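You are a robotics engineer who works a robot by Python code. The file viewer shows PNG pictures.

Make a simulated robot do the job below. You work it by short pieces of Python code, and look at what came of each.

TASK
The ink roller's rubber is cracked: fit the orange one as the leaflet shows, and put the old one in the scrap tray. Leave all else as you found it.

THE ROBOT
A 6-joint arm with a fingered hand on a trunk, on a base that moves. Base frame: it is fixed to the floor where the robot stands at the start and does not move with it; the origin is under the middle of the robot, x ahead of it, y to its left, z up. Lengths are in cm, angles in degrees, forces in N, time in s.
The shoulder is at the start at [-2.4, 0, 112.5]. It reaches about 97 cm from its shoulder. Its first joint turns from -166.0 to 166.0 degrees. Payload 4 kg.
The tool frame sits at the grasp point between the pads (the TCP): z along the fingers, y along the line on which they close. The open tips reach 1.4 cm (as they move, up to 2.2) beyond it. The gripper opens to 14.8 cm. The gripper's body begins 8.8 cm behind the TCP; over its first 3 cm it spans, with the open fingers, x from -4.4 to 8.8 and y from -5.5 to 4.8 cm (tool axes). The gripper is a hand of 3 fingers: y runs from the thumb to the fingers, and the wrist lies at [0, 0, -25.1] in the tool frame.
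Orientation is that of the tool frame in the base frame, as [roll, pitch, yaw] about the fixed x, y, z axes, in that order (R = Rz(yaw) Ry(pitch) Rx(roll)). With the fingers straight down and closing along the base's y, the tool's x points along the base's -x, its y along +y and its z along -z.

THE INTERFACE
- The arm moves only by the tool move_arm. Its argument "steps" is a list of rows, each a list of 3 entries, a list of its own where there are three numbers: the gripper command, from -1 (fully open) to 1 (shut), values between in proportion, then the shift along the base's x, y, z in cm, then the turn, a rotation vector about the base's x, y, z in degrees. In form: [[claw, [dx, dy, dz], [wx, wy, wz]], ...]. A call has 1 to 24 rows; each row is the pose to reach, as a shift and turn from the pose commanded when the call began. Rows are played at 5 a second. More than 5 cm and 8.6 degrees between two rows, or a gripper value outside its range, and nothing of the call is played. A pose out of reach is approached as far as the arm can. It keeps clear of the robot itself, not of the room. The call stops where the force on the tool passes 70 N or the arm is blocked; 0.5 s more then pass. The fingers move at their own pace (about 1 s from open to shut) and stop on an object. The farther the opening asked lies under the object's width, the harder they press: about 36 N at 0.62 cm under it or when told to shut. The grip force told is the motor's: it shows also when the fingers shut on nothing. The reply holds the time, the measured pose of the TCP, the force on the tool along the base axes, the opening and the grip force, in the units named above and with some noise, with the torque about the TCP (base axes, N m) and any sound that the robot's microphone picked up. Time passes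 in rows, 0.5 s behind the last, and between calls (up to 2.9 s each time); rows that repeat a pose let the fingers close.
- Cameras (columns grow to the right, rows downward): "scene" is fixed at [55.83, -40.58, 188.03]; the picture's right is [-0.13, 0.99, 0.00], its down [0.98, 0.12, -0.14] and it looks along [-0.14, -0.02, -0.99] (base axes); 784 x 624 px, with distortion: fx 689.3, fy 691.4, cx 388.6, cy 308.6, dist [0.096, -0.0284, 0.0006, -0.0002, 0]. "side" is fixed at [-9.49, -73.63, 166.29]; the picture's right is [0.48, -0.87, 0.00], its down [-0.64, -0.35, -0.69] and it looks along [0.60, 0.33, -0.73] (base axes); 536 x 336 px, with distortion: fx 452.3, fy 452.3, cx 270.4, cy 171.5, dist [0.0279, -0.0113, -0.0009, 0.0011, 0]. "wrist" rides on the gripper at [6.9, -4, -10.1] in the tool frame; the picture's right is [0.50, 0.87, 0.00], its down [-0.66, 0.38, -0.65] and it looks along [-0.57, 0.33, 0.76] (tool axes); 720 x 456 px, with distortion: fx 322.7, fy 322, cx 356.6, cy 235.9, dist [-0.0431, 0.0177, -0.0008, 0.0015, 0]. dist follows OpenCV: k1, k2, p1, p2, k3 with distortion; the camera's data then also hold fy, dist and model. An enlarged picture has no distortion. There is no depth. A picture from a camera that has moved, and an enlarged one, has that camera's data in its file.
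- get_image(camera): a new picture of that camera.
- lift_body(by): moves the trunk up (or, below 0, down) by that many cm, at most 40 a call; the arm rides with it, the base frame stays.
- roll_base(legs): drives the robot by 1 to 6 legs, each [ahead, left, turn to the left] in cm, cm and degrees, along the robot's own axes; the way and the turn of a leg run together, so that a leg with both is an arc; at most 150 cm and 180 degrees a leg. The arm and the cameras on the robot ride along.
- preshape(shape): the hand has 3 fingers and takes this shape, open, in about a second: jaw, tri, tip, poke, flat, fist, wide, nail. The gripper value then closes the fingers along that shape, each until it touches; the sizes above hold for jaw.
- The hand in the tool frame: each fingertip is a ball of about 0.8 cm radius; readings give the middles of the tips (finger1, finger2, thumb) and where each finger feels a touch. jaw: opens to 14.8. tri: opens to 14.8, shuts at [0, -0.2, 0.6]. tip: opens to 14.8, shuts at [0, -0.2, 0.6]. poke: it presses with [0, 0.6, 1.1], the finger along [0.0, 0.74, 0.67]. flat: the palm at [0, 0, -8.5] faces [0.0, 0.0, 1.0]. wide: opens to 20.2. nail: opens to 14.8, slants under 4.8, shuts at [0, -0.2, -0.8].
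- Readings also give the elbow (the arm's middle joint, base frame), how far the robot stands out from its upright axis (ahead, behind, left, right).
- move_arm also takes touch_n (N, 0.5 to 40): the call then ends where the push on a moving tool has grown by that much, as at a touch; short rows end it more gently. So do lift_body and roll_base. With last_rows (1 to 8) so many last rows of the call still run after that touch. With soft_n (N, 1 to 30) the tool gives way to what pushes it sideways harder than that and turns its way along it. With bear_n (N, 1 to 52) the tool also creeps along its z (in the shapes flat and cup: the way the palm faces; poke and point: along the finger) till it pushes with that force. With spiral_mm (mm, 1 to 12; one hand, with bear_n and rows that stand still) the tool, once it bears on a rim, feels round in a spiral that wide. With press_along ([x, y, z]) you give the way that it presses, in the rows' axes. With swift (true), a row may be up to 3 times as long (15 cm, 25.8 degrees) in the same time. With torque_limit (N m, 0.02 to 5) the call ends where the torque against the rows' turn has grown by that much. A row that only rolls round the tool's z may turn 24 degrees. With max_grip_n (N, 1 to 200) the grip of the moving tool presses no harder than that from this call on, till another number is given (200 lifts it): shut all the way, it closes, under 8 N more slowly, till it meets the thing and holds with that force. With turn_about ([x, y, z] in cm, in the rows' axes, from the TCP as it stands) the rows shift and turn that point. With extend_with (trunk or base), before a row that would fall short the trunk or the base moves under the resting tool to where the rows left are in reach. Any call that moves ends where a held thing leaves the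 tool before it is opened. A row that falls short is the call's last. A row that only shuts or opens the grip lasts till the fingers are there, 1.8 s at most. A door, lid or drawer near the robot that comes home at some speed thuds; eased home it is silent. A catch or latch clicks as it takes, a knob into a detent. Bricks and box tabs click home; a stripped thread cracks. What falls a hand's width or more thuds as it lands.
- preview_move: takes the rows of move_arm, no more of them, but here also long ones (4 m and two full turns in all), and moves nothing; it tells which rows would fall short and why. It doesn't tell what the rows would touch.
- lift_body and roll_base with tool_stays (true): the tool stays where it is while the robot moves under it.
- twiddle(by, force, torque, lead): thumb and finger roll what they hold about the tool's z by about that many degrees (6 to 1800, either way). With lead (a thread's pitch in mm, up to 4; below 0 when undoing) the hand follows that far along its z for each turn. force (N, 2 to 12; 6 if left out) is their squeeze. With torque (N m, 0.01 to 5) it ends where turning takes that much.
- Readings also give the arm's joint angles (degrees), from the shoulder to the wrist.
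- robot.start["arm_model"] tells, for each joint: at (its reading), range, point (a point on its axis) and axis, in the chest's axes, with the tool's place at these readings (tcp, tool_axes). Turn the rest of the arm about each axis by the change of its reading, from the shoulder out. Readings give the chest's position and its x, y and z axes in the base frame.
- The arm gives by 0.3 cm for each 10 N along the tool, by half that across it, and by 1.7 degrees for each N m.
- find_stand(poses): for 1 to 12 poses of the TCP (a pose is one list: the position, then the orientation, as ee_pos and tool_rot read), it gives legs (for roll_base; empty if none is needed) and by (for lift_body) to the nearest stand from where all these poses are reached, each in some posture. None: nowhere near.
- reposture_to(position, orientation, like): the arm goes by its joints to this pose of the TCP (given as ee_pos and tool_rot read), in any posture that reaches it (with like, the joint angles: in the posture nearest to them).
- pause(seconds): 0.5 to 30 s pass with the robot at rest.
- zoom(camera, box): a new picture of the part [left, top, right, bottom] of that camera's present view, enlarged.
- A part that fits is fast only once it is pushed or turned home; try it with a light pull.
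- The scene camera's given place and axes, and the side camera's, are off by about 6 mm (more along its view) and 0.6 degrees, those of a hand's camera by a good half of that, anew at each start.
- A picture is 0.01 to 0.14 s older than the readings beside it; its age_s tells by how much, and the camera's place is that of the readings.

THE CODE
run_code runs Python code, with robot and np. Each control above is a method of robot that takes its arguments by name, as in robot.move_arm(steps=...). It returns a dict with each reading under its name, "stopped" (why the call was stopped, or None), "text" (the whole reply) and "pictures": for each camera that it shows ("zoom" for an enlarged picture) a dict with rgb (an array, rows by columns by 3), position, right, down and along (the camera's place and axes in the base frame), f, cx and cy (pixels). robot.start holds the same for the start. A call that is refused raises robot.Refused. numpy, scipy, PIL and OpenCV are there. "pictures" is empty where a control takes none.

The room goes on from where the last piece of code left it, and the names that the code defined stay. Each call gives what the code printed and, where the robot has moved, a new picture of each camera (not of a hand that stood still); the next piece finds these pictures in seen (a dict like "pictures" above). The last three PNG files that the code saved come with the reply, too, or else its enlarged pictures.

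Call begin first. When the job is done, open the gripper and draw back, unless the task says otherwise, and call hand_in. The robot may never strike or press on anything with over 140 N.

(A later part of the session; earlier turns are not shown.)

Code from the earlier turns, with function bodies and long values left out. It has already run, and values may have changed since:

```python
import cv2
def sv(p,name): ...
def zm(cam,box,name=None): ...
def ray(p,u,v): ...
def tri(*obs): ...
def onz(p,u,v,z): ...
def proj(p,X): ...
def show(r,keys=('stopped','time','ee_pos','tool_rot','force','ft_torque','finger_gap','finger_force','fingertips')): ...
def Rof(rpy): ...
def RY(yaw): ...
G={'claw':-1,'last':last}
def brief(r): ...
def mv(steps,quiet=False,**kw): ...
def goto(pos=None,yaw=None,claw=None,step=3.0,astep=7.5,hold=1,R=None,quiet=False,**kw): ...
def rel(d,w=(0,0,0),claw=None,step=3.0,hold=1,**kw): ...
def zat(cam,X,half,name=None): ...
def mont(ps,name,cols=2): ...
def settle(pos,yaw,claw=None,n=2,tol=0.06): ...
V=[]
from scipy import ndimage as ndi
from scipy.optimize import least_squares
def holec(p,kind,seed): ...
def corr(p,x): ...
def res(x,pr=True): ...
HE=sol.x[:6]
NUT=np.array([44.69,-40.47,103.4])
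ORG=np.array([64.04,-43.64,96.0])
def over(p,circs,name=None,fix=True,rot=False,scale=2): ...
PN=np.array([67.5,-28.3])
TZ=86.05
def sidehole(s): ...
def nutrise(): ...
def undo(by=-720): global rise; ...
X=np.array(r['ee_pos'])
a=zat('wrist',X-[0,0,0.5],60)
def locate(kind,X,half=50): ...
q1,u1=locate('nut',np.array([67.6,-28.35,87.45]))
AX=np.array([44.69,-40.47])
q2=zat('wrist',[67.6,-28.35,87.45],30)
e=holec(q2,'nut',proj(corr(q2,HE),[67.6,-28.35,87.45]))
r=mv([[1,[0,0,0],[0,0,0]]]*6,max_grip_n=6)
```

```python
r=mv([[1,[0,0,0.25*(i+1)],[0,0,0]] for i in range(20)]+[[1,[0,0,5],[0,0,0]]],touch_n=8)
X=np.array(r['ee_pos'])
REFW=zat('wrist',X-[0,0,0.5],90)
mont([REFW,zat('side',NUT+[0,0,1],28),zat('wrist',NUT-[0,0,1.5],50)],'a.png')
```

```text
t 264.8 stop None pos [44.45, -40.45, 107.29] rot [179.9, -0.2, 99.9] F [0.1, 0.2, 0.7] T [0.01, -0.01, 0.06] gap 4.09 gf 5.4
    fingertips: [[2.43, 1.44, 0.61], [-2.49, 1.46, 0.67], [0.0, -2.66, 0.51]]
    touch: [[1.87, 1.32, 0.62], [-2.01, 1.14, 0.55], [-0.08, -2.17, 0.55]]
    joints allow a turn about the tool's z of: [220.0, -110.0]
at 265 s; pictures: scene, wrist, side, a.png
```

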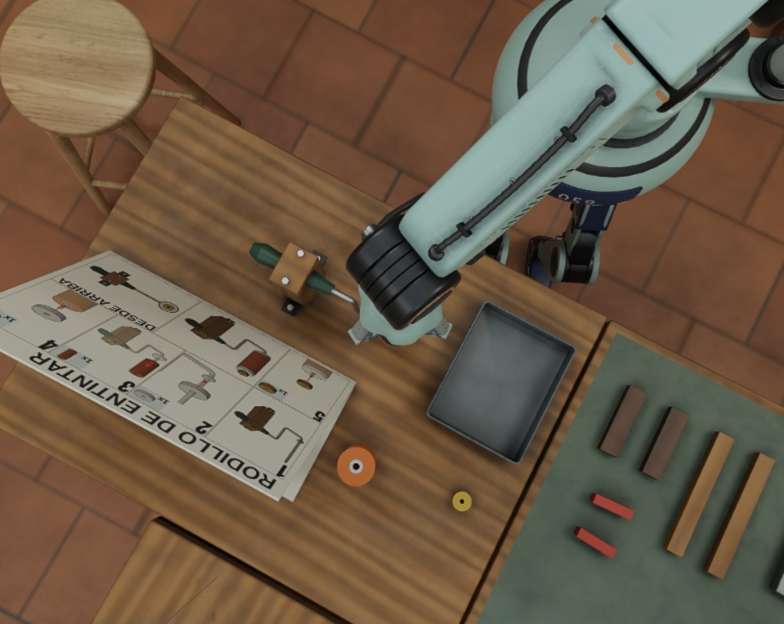

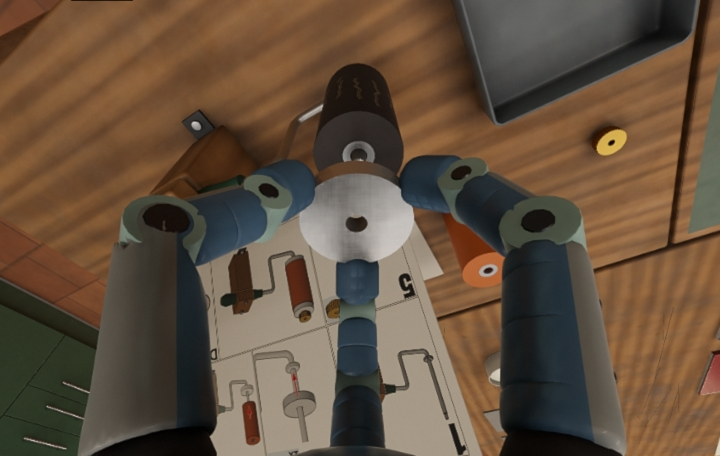

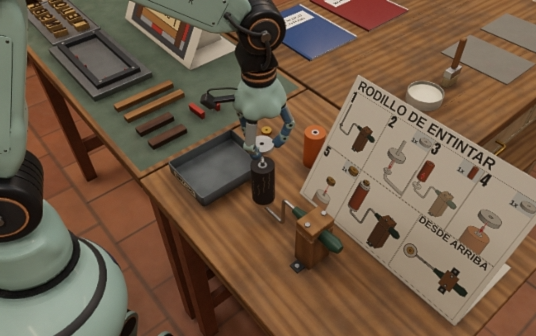

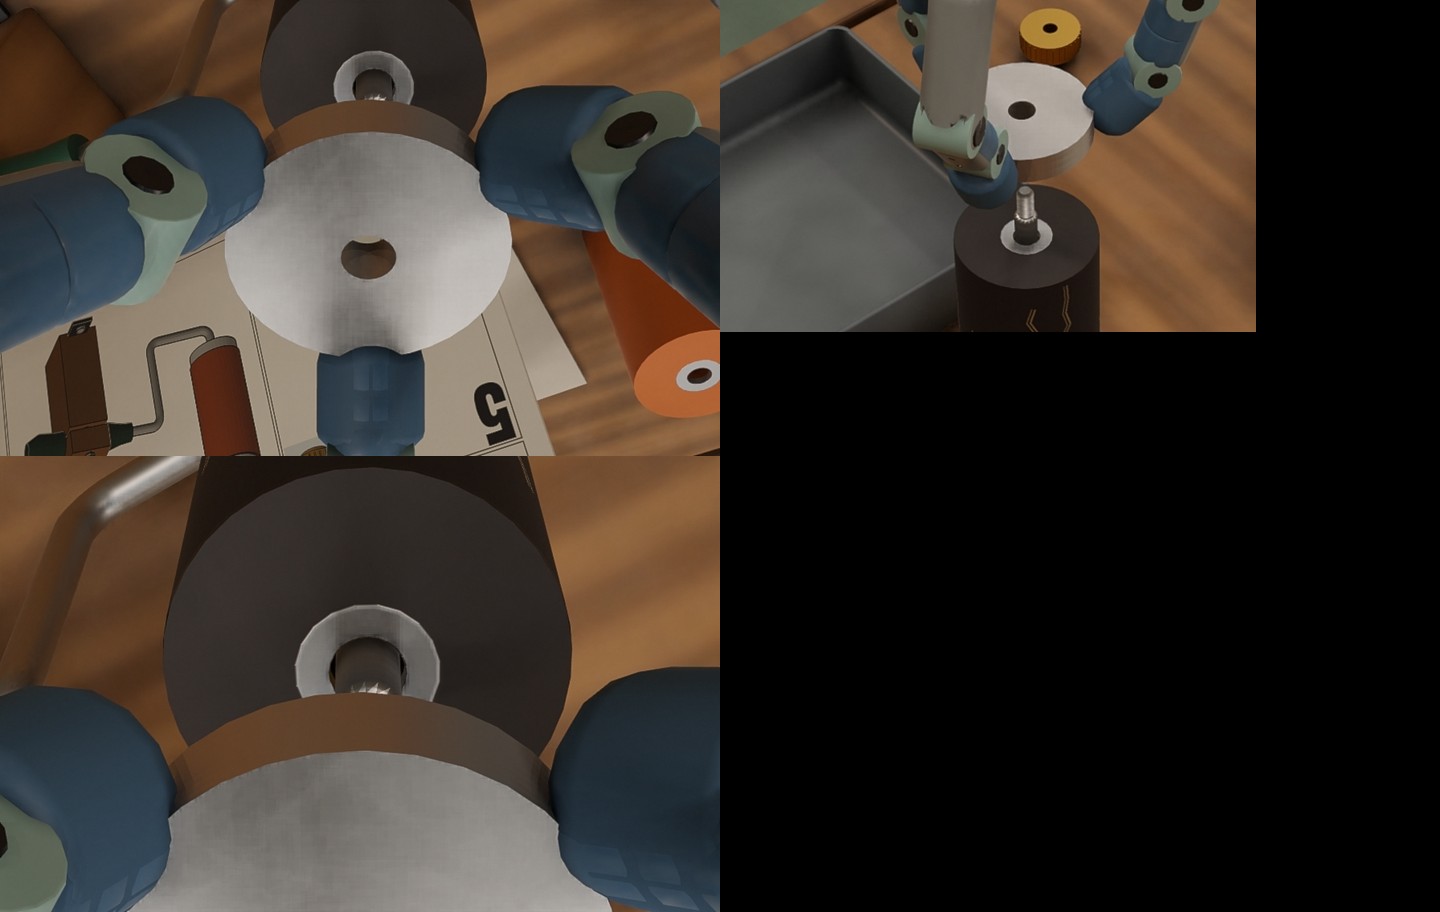

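```python
PW=np.array([72.5,-35.0])
goto([57,-35,108],100,quiet=True,step=2)
goto([PW[0],PW[1],104],100,quiet=True,step=2)
goto([PW[0],PW[1],89],100,quiet=True,hold=2,step=2)
settle(np.array([PW[0],PW[1],88.0]),100)
def creep(dz=-0.07,n=12,fz=0.9):
    for i in range(n):
        r=mv([[G['claw'],[0,0,dz],[0,0,0]]]*4,quiet=True); print(r['ee_pos'],r['mean force'])
        if r['mean force'][2]>fz: break
    return r
r=creep(fz=1.2)
X=np.array(r['ee_pos'])
mont([zat('wrist',X-[0,0,0.5],90),zat('side',X,20)],'a.png')
```

```text
[72.59, -34.89, 87.85] [0.5, 0.04, -0.11]
[72.59, -34.89, 87.84] [-0.62, 0.12, -0.46]
[72.51, -35.07, 87.78] [0.07, 0.08, -0.34]
[72.51, -35.07, 87.78] [-0.22, -0.31, -0.75]
[72.52, -34.95, 87.66] [-0.03, -0.4, -0.74]
[72.6, -34.97, 87.49] [0.13, 0.39, -0.31]
[72.5, -34.84, 87.58] [0.25, 0.09, -0.26]
[72.5, -34.82, 87.54] [-0.12, 0.26, 1.99]
at 280 s; pictures: scene, wrist, side, a.png
```

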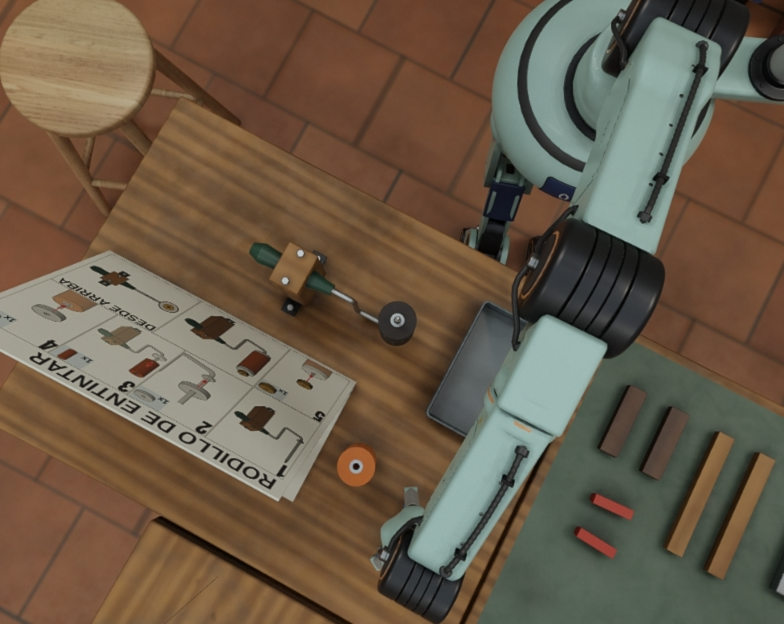

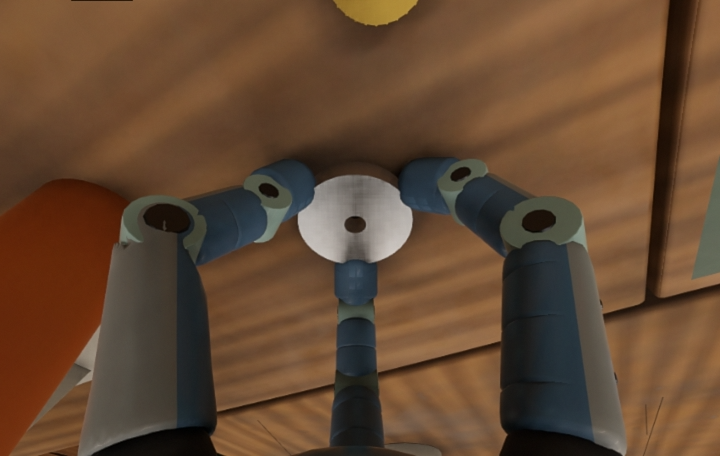

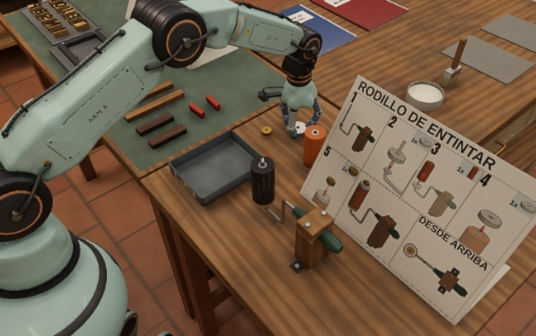

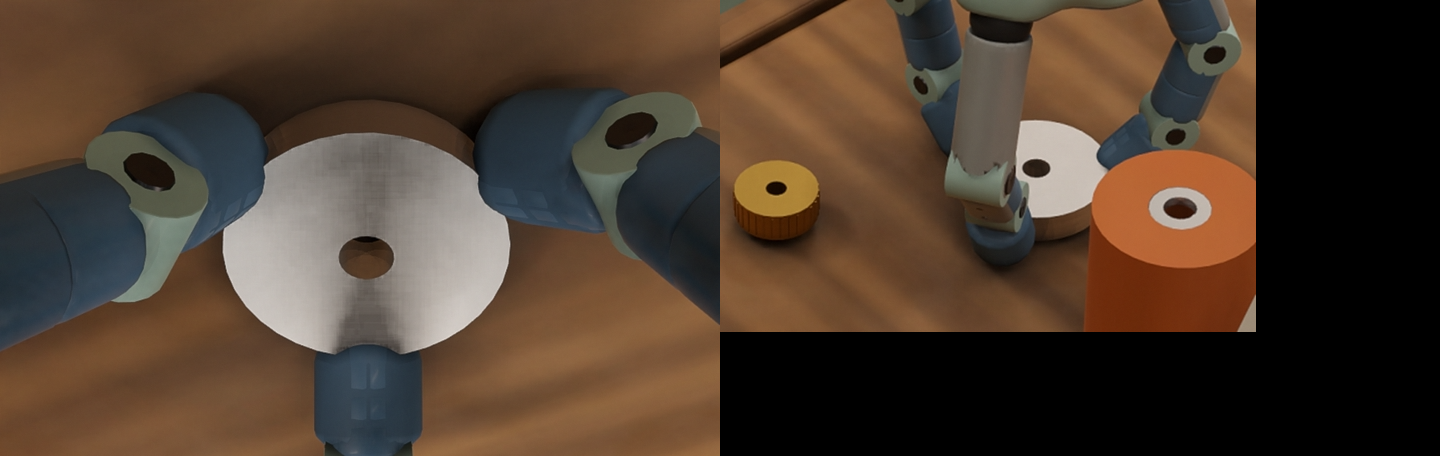

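```python
r=mv([[0.42,[0,0,0.03],[0,0,0]]]*2+[[0.34,[0,0,0.05],[0,0,0]]]*2+[[0.22,[0,0,0.06],[0,0,0]]]*3,quiet=True)
r=rel([0,0,6],step=1)
pw=zat('wrist',[PW[0],PW[1],87],70)
goto([PW[0]-3,PW[1]+1,108],100,quiet=True)
goto([AX[0],AX[1],108],100,claw=0.1,quiet=True)
settle(np.array([AX[0],AX[1],107]),100)
ps=zat('wrist',[AX[0],AX[1],102],60)
mont([pw,over(ps,[((AX[0],AX[1],103.1),0.2),((AX[0],AX[1],101),2.5)],scale=1)],'a.png')
```

```text
t 283.7 stop None pos [72.6, -34.74, 93.42] rot [179.9, 0.4, 100.1] F [-0.3, 0.6, -0.2] T [0.01, 0.0, -0.03] gap 5.72 gf 0.0
    fingertips: [[3.21, 1.79, 0.61], [-3.19, 1.86, 0.6], [0.03, -3.73, 0.55]]
    joints allow a turn about the tool's z of: [200.0, -140.0]
at 289 s; pictures: scene, wrist, side, a.png
```

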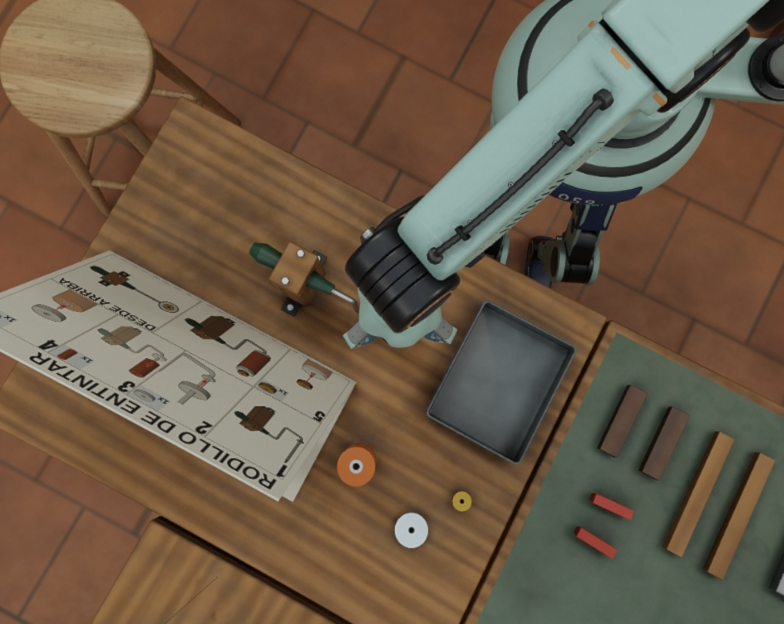

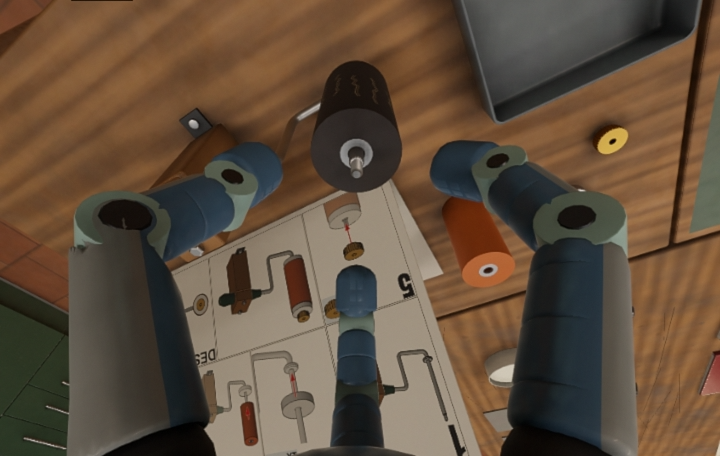

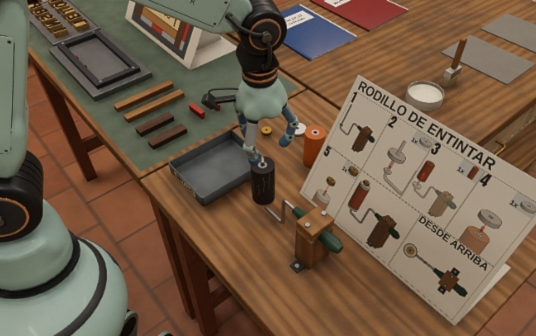

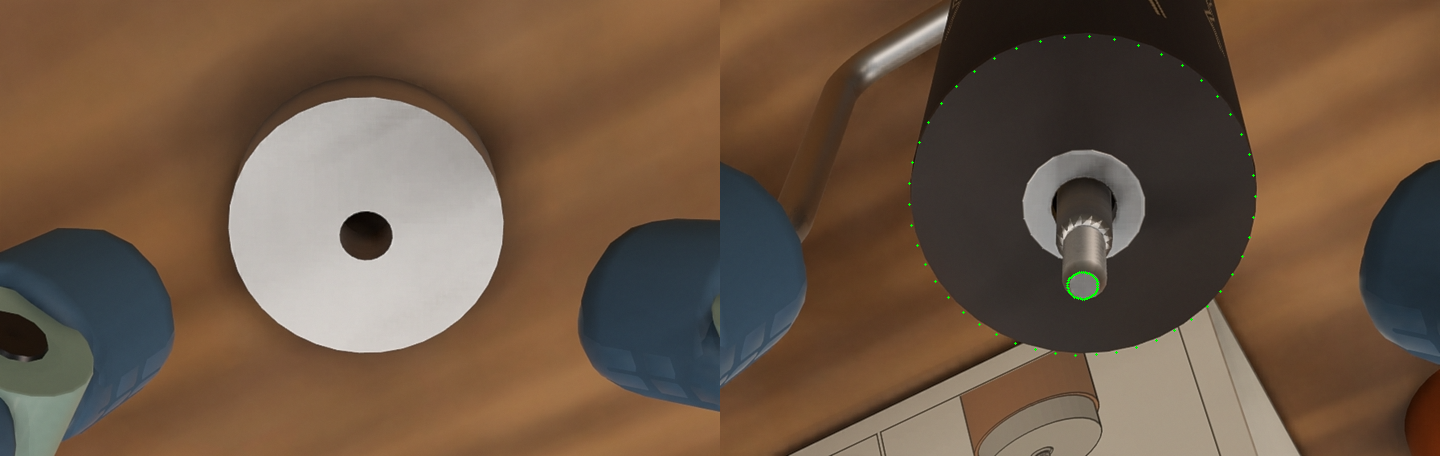

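```python
goto([AX[0],AX[1],99.6],100,step=0.6,touch_n=5,hold=2,quiet=True)
brief(settle(np.array([AX[0],AX[1],99.6]),100,n=3))
r=mv([[1,[0,0,0],[0,0,0]]]*6,max_grip_n=12)
for z in (102,105,108,111,114):
    r=goto([AX[0],AX[1],z],100,step=0.4,touch_n=10,hold=2)
    if r['stopped']: break
X=np.array(r['ee_pos'])
mont([zat('wrist',X-[0,0,0],110),zat('side',NUT,50)],'a.png')
```

```text
t 294.6 stop None pos [44.72, -40.49, 99.29] rot [179.8, -0.1, 100.0] F [-0.5, 0.4, 0.1] T [0.0, 0.03, 0.01] gap 6.66 gf 0.1
    mean force: [0.23, 0.4, 0.47]
    fingertips: [[3.54, 2.0, 0.59], [-3.49, 1.95, 0.51], [-0.04, -4.08, 0.6]]
    joints allow a turn about the tool's z of: [220.0, -110.0]
t 297.0 stop None pos [44.75, -40.48, 99.25] rot [179.8, -0.1, 100.0] F [0.9, -0.3, -0.3] T [-0.02, -0.06, 0.0] gap 4.32 gf 11.4
    mean force: [0.37, 0.38, 0.35]
    fingertips: [[2.69, 1.33, 0.63], [-2.42, 1.46, 0.64], [0.02, -2.95, 0.44]]
    touch: [[2.11, 1.39, 0.61], [-2.08, 1.12, 0.63], [-0.08, -2.3, 0.55]]
    joints allow a turn about the tool's z of: [220.0, -110.0]
t 299.2 stop None pos [44.65, -40.57, 101.97] rot [179.8, -0.1, 100.0] F [0.0, 0.5, -2.9] T [0.01, 0.01, 0.0] gap 4.34 gf 12.6
    mean force: [-0.16, 0.76, -2.54]
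    fingertips: [[2.48, 1.53, 0.54], [-2.58, 1.42, 0.64], [0.02, -2.95, 0.44]]
    touch: [[1.96, 1.31, 0.57], [-2.11, 1.13, 0.55], [-0.1, -2.3, 0.47]]
    joints allow a turn about the tool's z of: [220.0, -110.0]
t 301.4 stop None pos [44.58, -40.52, 105.14] rot [-179.7, -0.2, 99.9] F [-0.5, 0.6, -2.4] T [-0.04, -0.06, -0.01] gap 4.34 gf 12.1
    mean force: [0.72, 0.03, -2.37]
    fingertips: [[2.5, 1.43, 0.58], [-2.58, 1.42, 0.64], [0.02, -2.95, 0.44]]
    touch: [[2.01, 1.44, 0.59], [-2.07, 1.05, 0.57], [-0.13, -2.33, 0.51]]
    joints allow a turn about the tool's z of: [220.0, -110.0]
t 303.6 stop None pos [44.8, -40.51, 108.0] rot [180.0, -0.1, 100.0] F [0.1, -0.1, -2.7] T [-0.01, 0.0, 0.01] gap 4.34 gf 11.9
    mean force: [0.05, 0.06, -2.48]
    fingertips: [[2.48, 1.46, 0.6], [-2.52, 1.51, 0.57], [0.03, -2.85, 0.48]]
    touch: [[1.98, 1.38, 0.6], [-2.11, 1.11, 0.62], [-0.08, -2.2, 0.48]]
    joints allow a turn about the tool's z of: [220.0, -110.0]
t 306.1 stop None pos [44.66, -40.41, 111.21] rot [179.9, 0.4, 99.9] F [-0.1, 0.0, -3.0] T [0.0, 0.0, 0.04] gap 4.31 gf 12.1
    mean force: [0.15, 0.0, -2.34]
    fingertips: [[2.48, 1.46, 0.6], [-2.52, 1.51, 0.57], [0.03, -2.85, 0.48]]
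    touch: [[1.97, 1.36, 0.63], [-2.05, 1.24, 0.58], [-0.08, -2.3, 0.48]]
    joints allow a turn about the tool's z of: [220.0, -120.0]
t 308.3 stop None pos [44.77, -40.48, 113.85] rot [179.9, -0.1, 99.9] F [0.7, 0.1, -2.0] T [-0.01, 0.03, 0.0] gap 4.25 gf 11.9
    mean force: [-0.47, 0.03, -2.26]
    fingertips: [[2.48, 1.46, 0.6], [-2.68, 1.44, 0.61], [0.03, -2.85, 0.48]]
    touch: [[2.0, 1.46, 0.66], [-2.09, 1.24, 0.6], [-0.09, -2.27, 0.51]]
    joints allow a turn about the tool's z of: [220.0, -110.0]
at 308 s; pictures: scene, wrist, side, a.png
```

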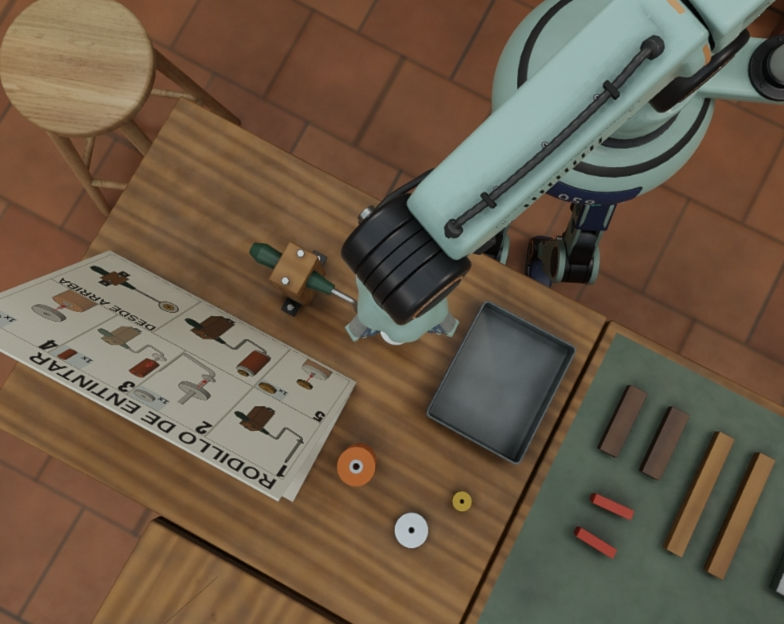

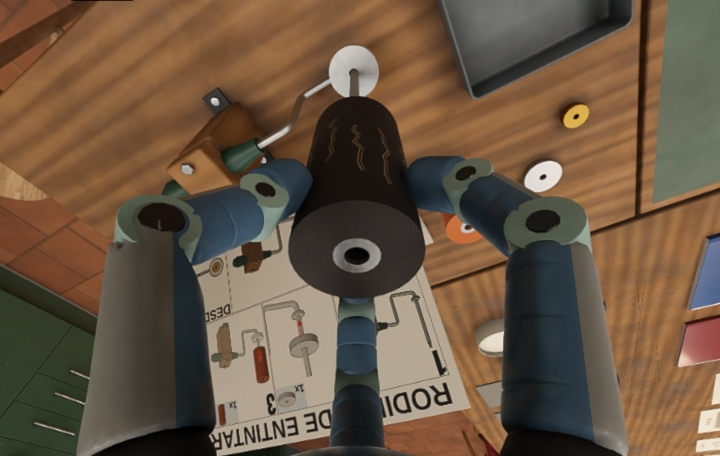

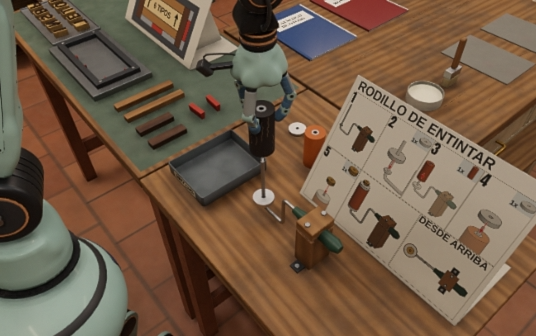

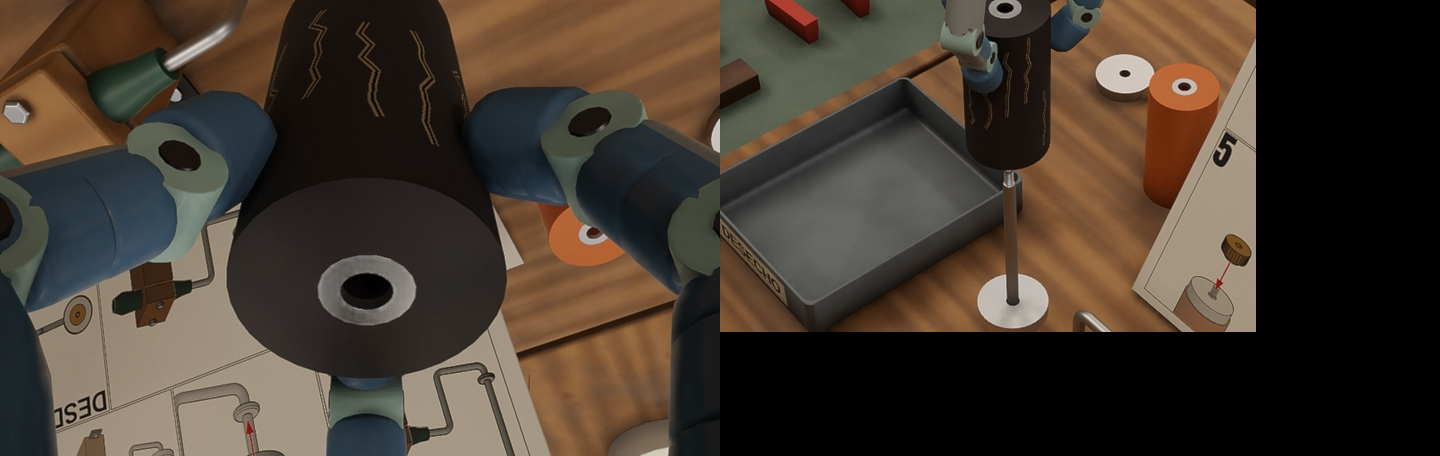

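```python
REFR=zat('wrist',X,110); REFRfull=robot.get_image(camera='wrist')['pictures']['wrist']
TR=np.array([49.9,-24.7])
goto([TR[0],TR[1],114],100,step=1.5,quiet=True)
goto([TR[0],TR[1],96.3],100,step=1.5,hold=2)
r=mv([[1,[0,0,-0.12*(i+1)],[0,0,0]] for i in range(22)],touch_n=3)
r=robot.pause(seconds=0.6);G['last']=r;brief(r)
```

```text
t 314.2 stop None pos [50.04, -24.75, 95.97] rot [-179.9, 0.0, 100.0] F [-0.6, 0.0, -3.3] T [-0.01, -0.05, -0.02] gap 4.23 gf 12.5
    mean force: [-0.34, -0.03, -2.55]
    fingertips: [[2.48, 1.46, 0.6], [-2.5, 1.5, 0.61], [0.03, -2.85, 0.48]]
    touch: [[1.97, 1.38, 0.62], [-2.01, 1.2, 0.66], [-0.11, -2.3, 0.57]]
    joints allow a turn about the tool's z of: [200.0, -140.0]
t 317.2 stop stopped in row 13: the force on the tool changed by as much as was asked; the commanded pose now lies on the row's line, as far along as the tool got pos [50.01, -24.79, 94.84] rot [-179.9, 0.0, 100.0] F [-0.4, 0.0, -2.3] T [0.0, -0.02, 0.02] gap 4.24 gf 12.1
    fingertips: [[2.48, 1.46, 0.6], [-2.5, 1.5, 0.61], [0.03, -2.85, 0.48]]
    touch: [[1.93, 1.41, 0.61], [-2.15, 1.14, 0.63], [-0.02, -2.32, 0.51]]
    joints allow a turn about the tool's z of: [200.0, -140.0]
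    stopped in row 13: the force on the tool changed by as much as was asked; the commanded pose now lies on the row's line, as far along as the tool got
t 317.8 stop None pos [50.01, -24.79, 94.84] rot [-179.9, 0.0, 100.0] F [0.2, -0.4, -2.5] T [0.02, 0.01, 0.0] gap 4.24 gf 12.1
    mean force: [0.36, 0.08, -2.68]
    fingertips: [[2.48, 1.46, 0.6], [-2.5, 1.5, 0.61], [0.03, -2.85, 0.48]]
    touch: [[2.0, 1.41, 0.65], [-2.15, 1.28, 0.63], [-0.07, -2.33, 0.53]]
at 318 s; pictures: scene, wrist, side, 298_zoom.png
```

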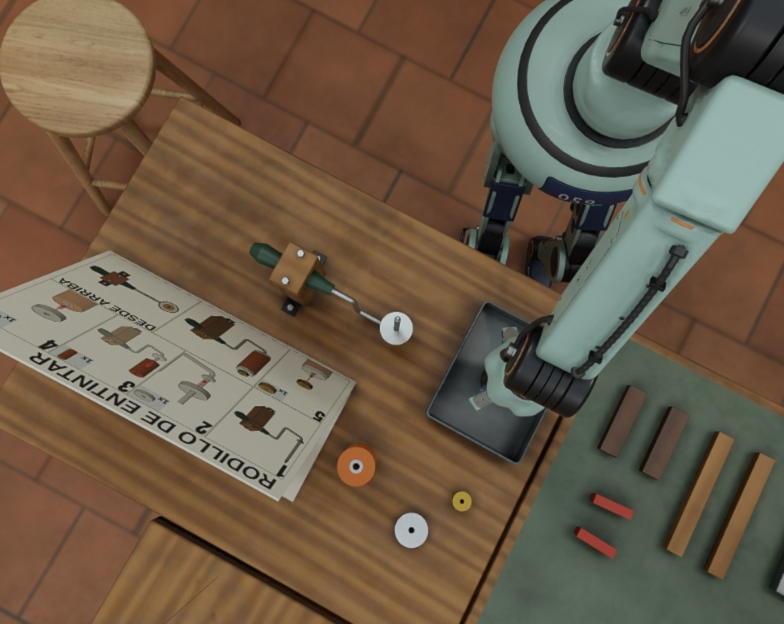

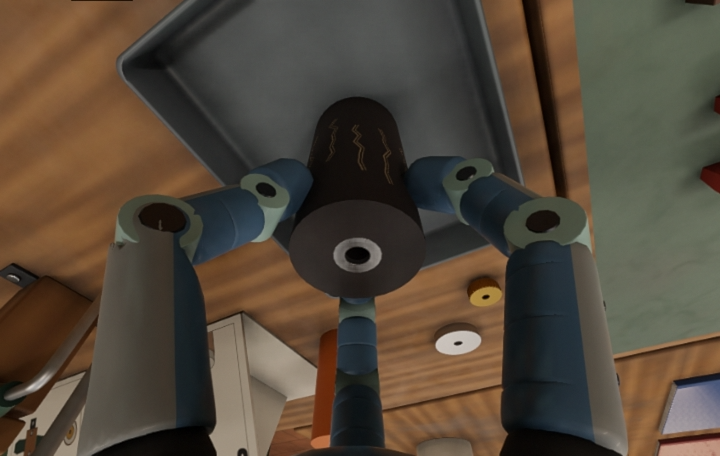

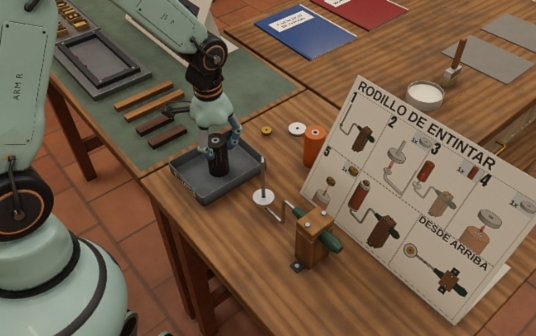

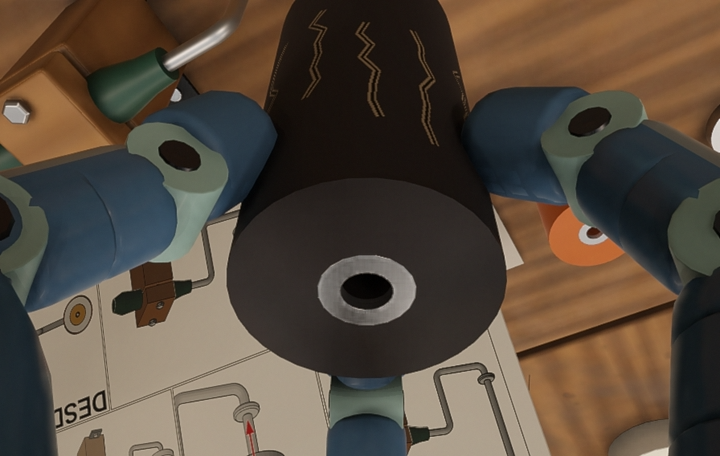

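```python
r=creep(fz=-0.6,n=10)
if r['mean force'][2]>-0.6:
    r=mv([[0.42,[0,0,0],[0,0,0]]]*2+[[0.33,[0,0,0],[0,0,0]]]*2+[[0.1,[0,0,0],[0,0,0]]]*3)
    r=rel([0,0,7],step=1)
    goto([56,-33,110],100,quiet=True)
    r=goto([60,-38,116],100)
```

```text
[50.01, -24.79, 94.82] [-0.5, 0.01, -0.19]
t 320.9 stop None pos [50.12, -24.68, 94.61] rot [180.0, 0.0, 100.0] F [-0.3, 0.5, 0.3] T [-0.03, -0.01, -0.03] gap 6.77 gf 0.1
    mean force: [0.12, 0.18, 0.32]
    fingertips: [[3.64, 2.12, 0.59], [-3.52, 2.08, 0.57], [-0.01, -4.08, 0.63]]
    joints allow a turn about the tool's z of: [200.0, -140.0]
t 322.7 stop None pos [50.0, -24.71, 101.75] rot [180.0, 0.0, 99.9] F [-0.4, 0.6, -0.5] T [0.03, -0.01, -0.04] gap 6.77 gf 0.0
    fingertips: [[3.64, 2.12, 0.59], [-3.52, 2.08, 0.57], [-0.01, -4.08, 0.63]]
    joints allow a turn about the tool's z of: [200.0, -140.0]
t 325.4 stop None pos [59.96, -37.95, 116.08] rot [-179.8, -0.1, 100.0] F [-0.7, -0.7, 0.3] T [0.0, 0.01, -0.02] gap 6.77 gf 0.1
    fingertips: [[3.64, 2.12, 0.59], [-3.52, 2.08, 0.57], [-0.01, -4.08, 0.63]]
    joints allow a turn about the tool's z of: [210.0, -130.0]
at 325 s; pictures: scene, wrist, side
```

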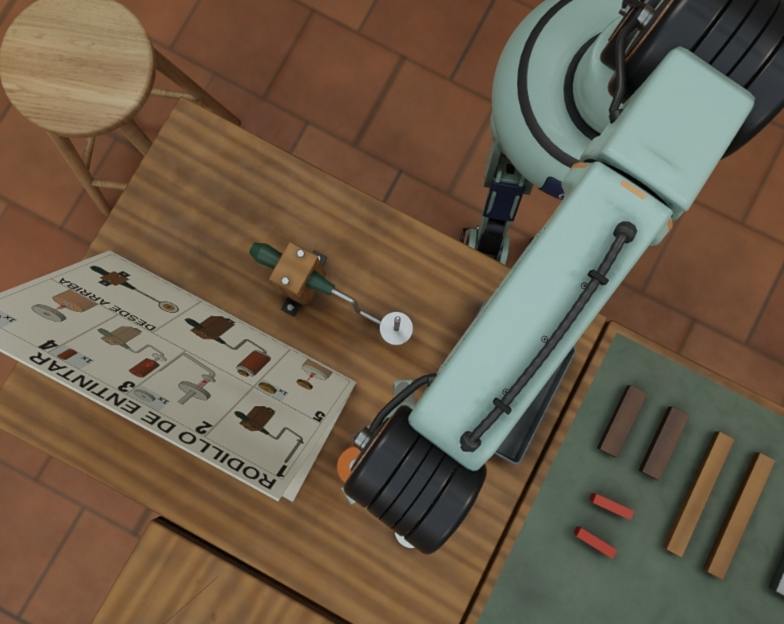

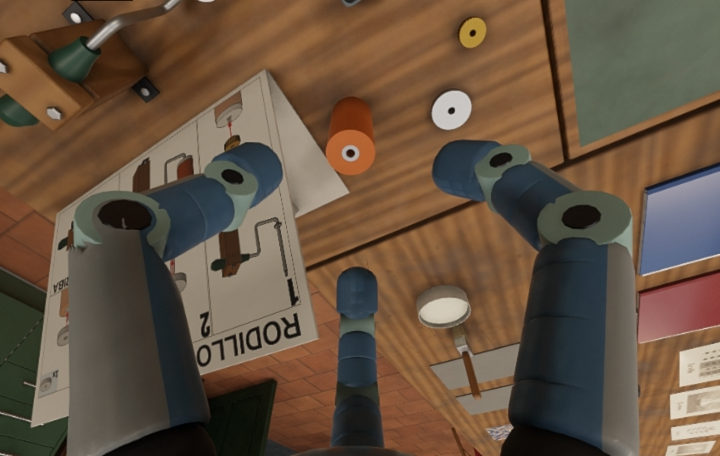

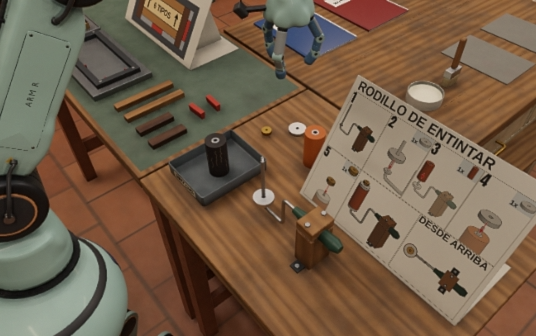

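```python
f=robot.get_image(camera='wrist')['pictures']['wrist']; f['rot']=np.array(G['last']['tool_rot']); f=corr(f,HE)
g=dict(V[8]['full']); g['rot']=V[8]['rot']; g=corr(g,HE)
top,_=tri((f,318,339),(g,509,289)); print(top,_)
bot,_=tri((f,266,69),(g,324,134)); print(bot,_, onz(f,266,69,TZ),onz(g,324,134,TZ))
back,_=tri((f,349,192),(g,468,136)); print(back,_)
d=(top-bot)[:2]; d/=np.linalg.norm(d); nrm=np.array([-d[1],d[0]]); print(d,(ORG[:2]-bot[:2])@nrm,(ORG[:2]-top[:2])@nrm,(ORG[:2]-back[:2])@nrm,(ORG[:2]-bot[:2])@d,(top-bot)[:2]@d)
q,u=locate('org',ORG,40); print(onz(q,*u,96.05))
zat('side',np.array(G['last']['ee_pos'])+[0,0,3],60,'a.png');
```

```text
[ 67.02 -50.99 112.36] [0.11, 0.11]
[ 53.18 -45.14  87.46] [0.03, 0.03] [ 53.12 -45.6   86.05] [ 52.84 -45.72  86.05]
[ 70.62 -52.05  87.03] [0.03, 0.03]
[ 0.9210958  -0.38933601] 5.609832796850342 5.609832796850342 5.184584696356154 9.4190963468574 15.025581519528615
[ 64.09 -43.64  96.05]
at 325 s; pictures: a.png
```

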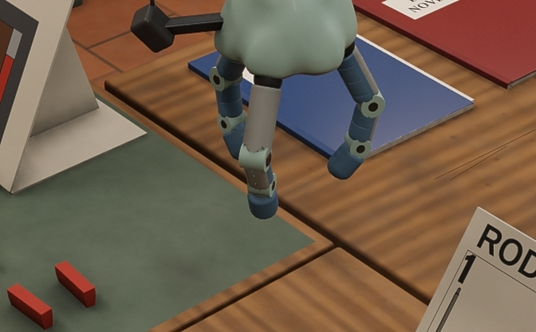

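```python
ORG=np.array([64.07,-43.64,96.05])
goto([ORG[0],ORG[1],114],98,claw=0.15,quiet=True,hold=2)
r=goto([ORG[0],ORG[1],103],98,step=0.6,touch_n=4,hold=2)
if not r['stopped']:
    r=goto([ORG[0],ORG[1],99],98,step=0.5,touch_n=4,hold=2)
    q,u=locate('org',ORG,60); print(onz(q,*u,96.05))
    mont([zat('side',[64,-45,108],70),zat('scene',[65,-47,112],70)],'a.png')
```

```text
t 331.5 stop None pos [64.29, -43.52, 102.85] rot [179.7, 0.1, 97.8] F [-0.3, 0.6, -0.4] T [0.01, -0.03, -0.02] gap 6.22 gf 0.0
    mean force: [0.54, 0.05, 0.18]
    fingertips: [[3.48, 2.04, 0.65], [-3.43, 2.03, 0.6], [-0.02, -3.88, 0.63]]
    joints allow a turn about the tool's z of: [210.0, -130.0]
t 333.7 stop None pos [63.89, -43.71, 99.14] rot [-179.9, 0.0, 98.3] F [0.4, 0.1, -0.7] T [-0.05, 0.02, 0.02] gap 6.22 gf 0.1
    mean force: [0.06, 0.12, 0.68]
    fingertips: [[3.48, 2.04, 0.65], [-3.43, 2.03, 0.6], [-0.02, -3.88, 0.63]]
    joints allow a turn about the tool's z of: [210.0, -130.0]
Traceback (most recent call last):
  File "code32", line 7, in <module>
    q,u=locate('org',ORG,60); print(onz(q,*u,96.05))
        ~~~~~~^^^^^^^^^^^^^^
  File "code24", line 3, in locate
    p=zat('wrist',X,half); q=corr(p,HE); s=proj(q,X); e=holec(p,kind,s)
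                                                        ~~~~~^^^^^^^^^^
  File "code11", line 15, in holec
    h=ndi.binary_fill_holes(lab==ids[0])
                                 ~~~^^^
IndexError: list index out of range
at 334 s; pictures: scene, wrist, side, 320_zoom.png
```

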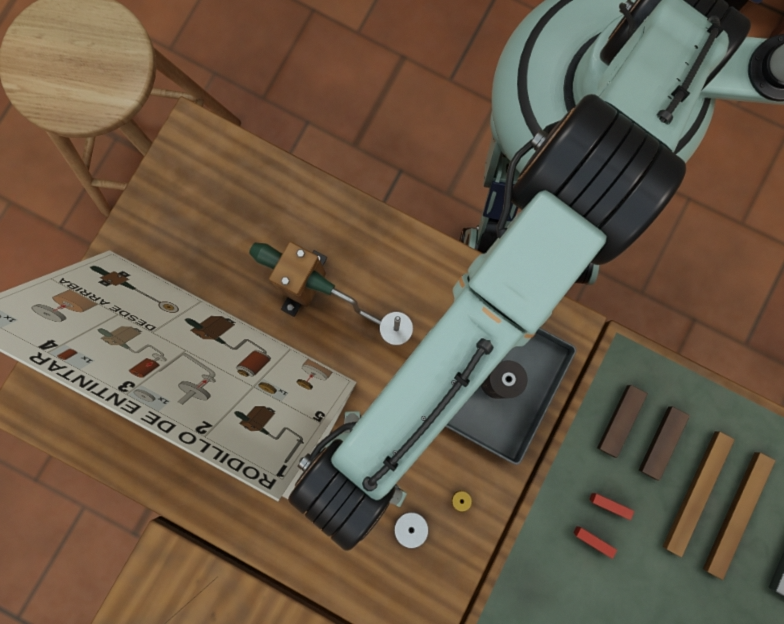

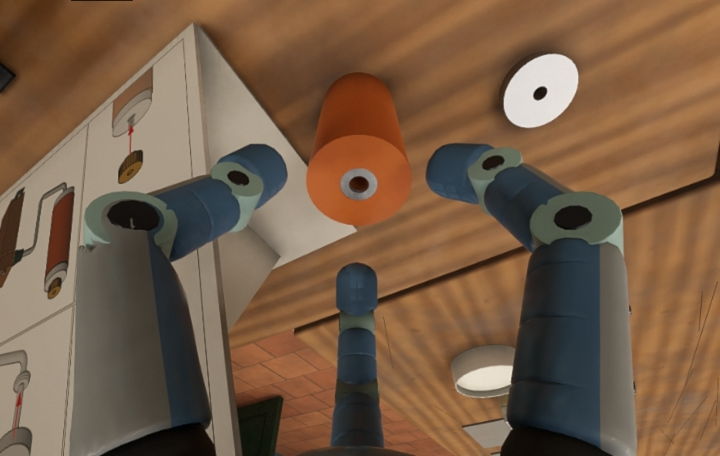

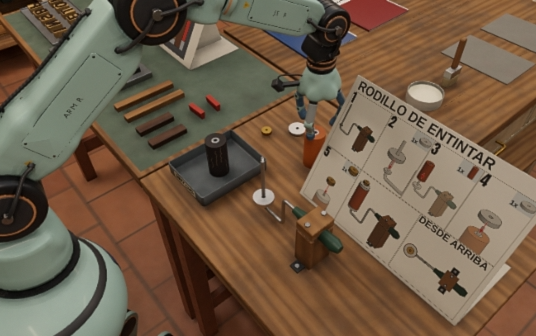

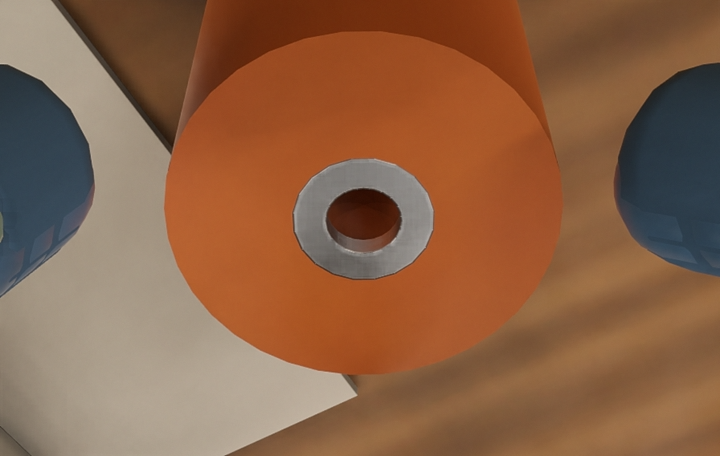

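```python
q=corr(zat('wrist',ORG,60),HE); print(onz(q,363.5,219.5,96.05))
r=goto([ORG[0],ORG[1],95.0],98,step=0.4,touch_n=4,hold=2)
if not r['stopped']:
    brief(settle(np.array([ORG[0],ORG[1],94.9]),98,n=3,tol=0.1))
    mont([zat('side',[64,-45,108],70),zat('wrist',ORG,110)],'a.png')
```

```text
[ 63.85 -43.33  96.05]
t 336.5 stop None pos [64.09, -43.72, 94.83] rot [-179.9, 0.1, 98.3] F [0.1, 0.7, -0.1] T [-0.02, 0.02, 0.01] gap 6.22 gf 0.2
    mean force: [0.17, -0.06, -0.61]
    fingertips: [[3.48, 2.04, 0.65], [-3.43, 2.03, 0.6], [-0.02, -3.88, 0.63]]
    joints allow a turn about the tool's z of: [210.0, -130.0]
t 337.9 stop None pos [64.04, -43.66, 94.88] rot [-180.0, 0.0, 97.7] F [0.4, 0.2, 0.9] T [-0.01, 0.0, 0.02] gap 6.22 gf 0.0
    mean force: [0.37, 0.2, 0.35]
    fingertips: [[3.48, 2.04, 0.65], [-3.43, 2.03, 0.6], [-0.02, -3.88, 0.63]]
    joints allow a turn about the tool's z of: [210.0, -130.0]
at 338 s; pictures: scene, wrist, side, a.png
```

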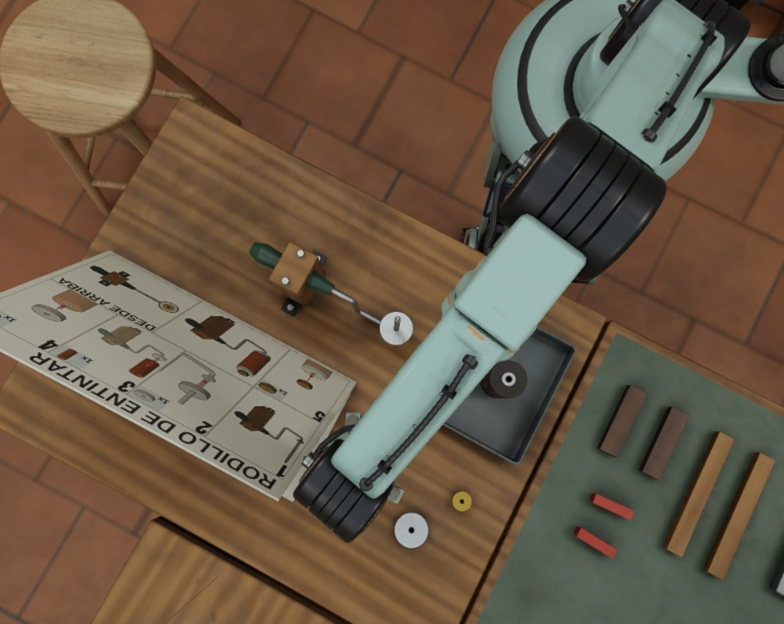

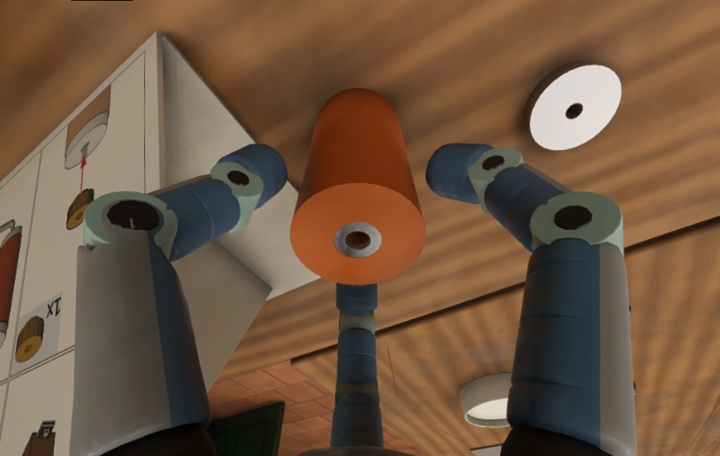

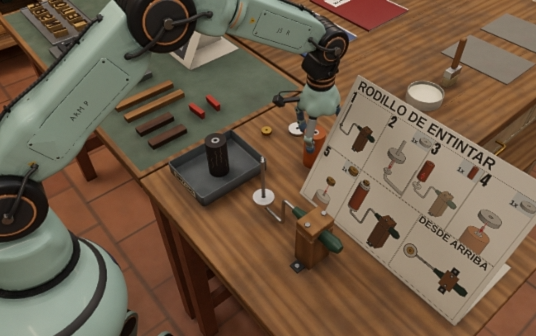

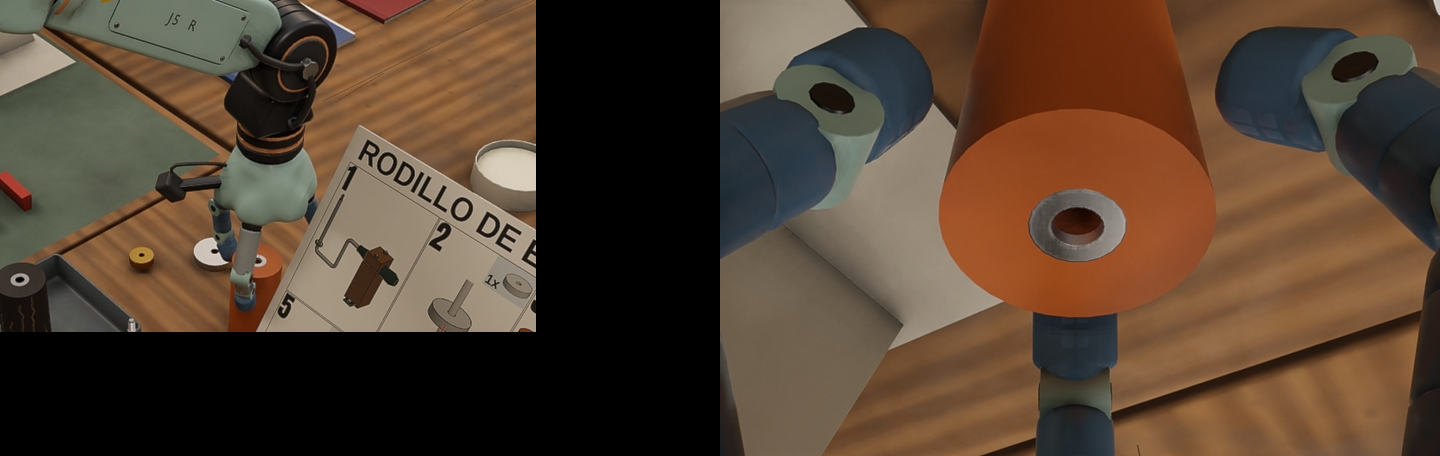

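```python
p=zat('wrist',ORG,110); q=corr(p,HE)
def edgefit(q,c0,rad,fixr=True,search=14,angs=None,fixz=False):
    im=cv2.GaussianBlur(q['rgb'],(0,0),1.0).astype(float); c=np.array(c0,float); r=rad
    for it in range(3):
        pts=[]
        for a in (np.linspace(0,2*np.pi,72,endpoint=False) if angs is None else angs):
            e=np.array([np.cos(a),np.sin(a),0]); u=proj(q,c+r*e); nn=proj(q,c+(r+0.3)*e)-u; nn/=np.linalg.norm(nn)
            s=np.arange(-search,search+.01,0.25)/(1+it*0.7); P=u+s[:,None]*nn
            if P.min()<1 or P[:,0].max()>im.shape[1]-2 or P[:,1].max()>im.shape[0]-2: continue
            v=np.stack([ndi.map_coordinates(im[...,k],[P[:,1],P[:,0]],order=1) for k in range(3)],1)
            gr=ndi.gaussian_filter1d(np.linalg.norm(np.gradient(v,axis=0),axis=1),2); pts.append(P[np.argmax(gr)])
        rays=[ray(q,*u) for u in pts]; O=np.array([o for o,d in rays]); D=np.array([d for o,d in rays])
        def f(x):
            z=c[2] if fixz else x[2]; P=O+D*((z-O[:,2])/D[:,2])[:,None]
            return np.r_[np.linalg.norm(P[:,:2]-x[:2],axis=1)-(rad if fixr else x[3]),1e-3*(x[2]-c[2]),1e-3*(x[3]-r)]
        s=least_squares(f,np.r_[c,r],loss='cauchy',f_scale=0.02); c=s.x[:3]; r=rad if fixr else s.x[3]
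    return c.round(3),round(r,3),round(float(np.median(abs(s.fun))),3)
print(edgefit(q,[64.0,-43.6,96.0],2.5), edgefit(q,[64.0,-43.6,96.0],2.5,fixr=False,fixz=True))
print(edgefit(corr(ps,HE),[AX[0],AX[1],101],2.5),edgefit(corr(ps,HE),[AX[0],AX[1],101],2.5,fixr=False,fixz=True))
for i in (5,6,7,8): print(edgefit(corr(V[i]['org'],HE),[64.0,-43.6,96.0],2.5,fixr=False,fixz=True))
over(p,[(ORG,2.5),(ORG-[0,0,10],2.5)],'a.png',scale=1);
```

```text
(array([ 63.86 , -43.521,  95.932]), 2.5, 0.005) (array([ 63.821, -43.473,  96.   ]), np.float64(2.481), 0.004)
(array([ 44.679, -40.43 , 100.969]), 2.5, 0.003) (array([ 44.669, -40.418, 101.   ]), np.float64(2.495), 0.003)
(array([ 64.009, -43.718,  96.   ]), np.float64(2.502), 0.004)
(array([ 64.083, -43.626,  96.   ]), np.float64(2.497), 0.005)
(array([ 64.026, -43.647,  96.   ]), np.float64(2.501), 0.003)
(array([ 64.009, -43.572,  96.   ]), np.float64(2.491), 0.003)
at 338 s; pictures: a.png
```

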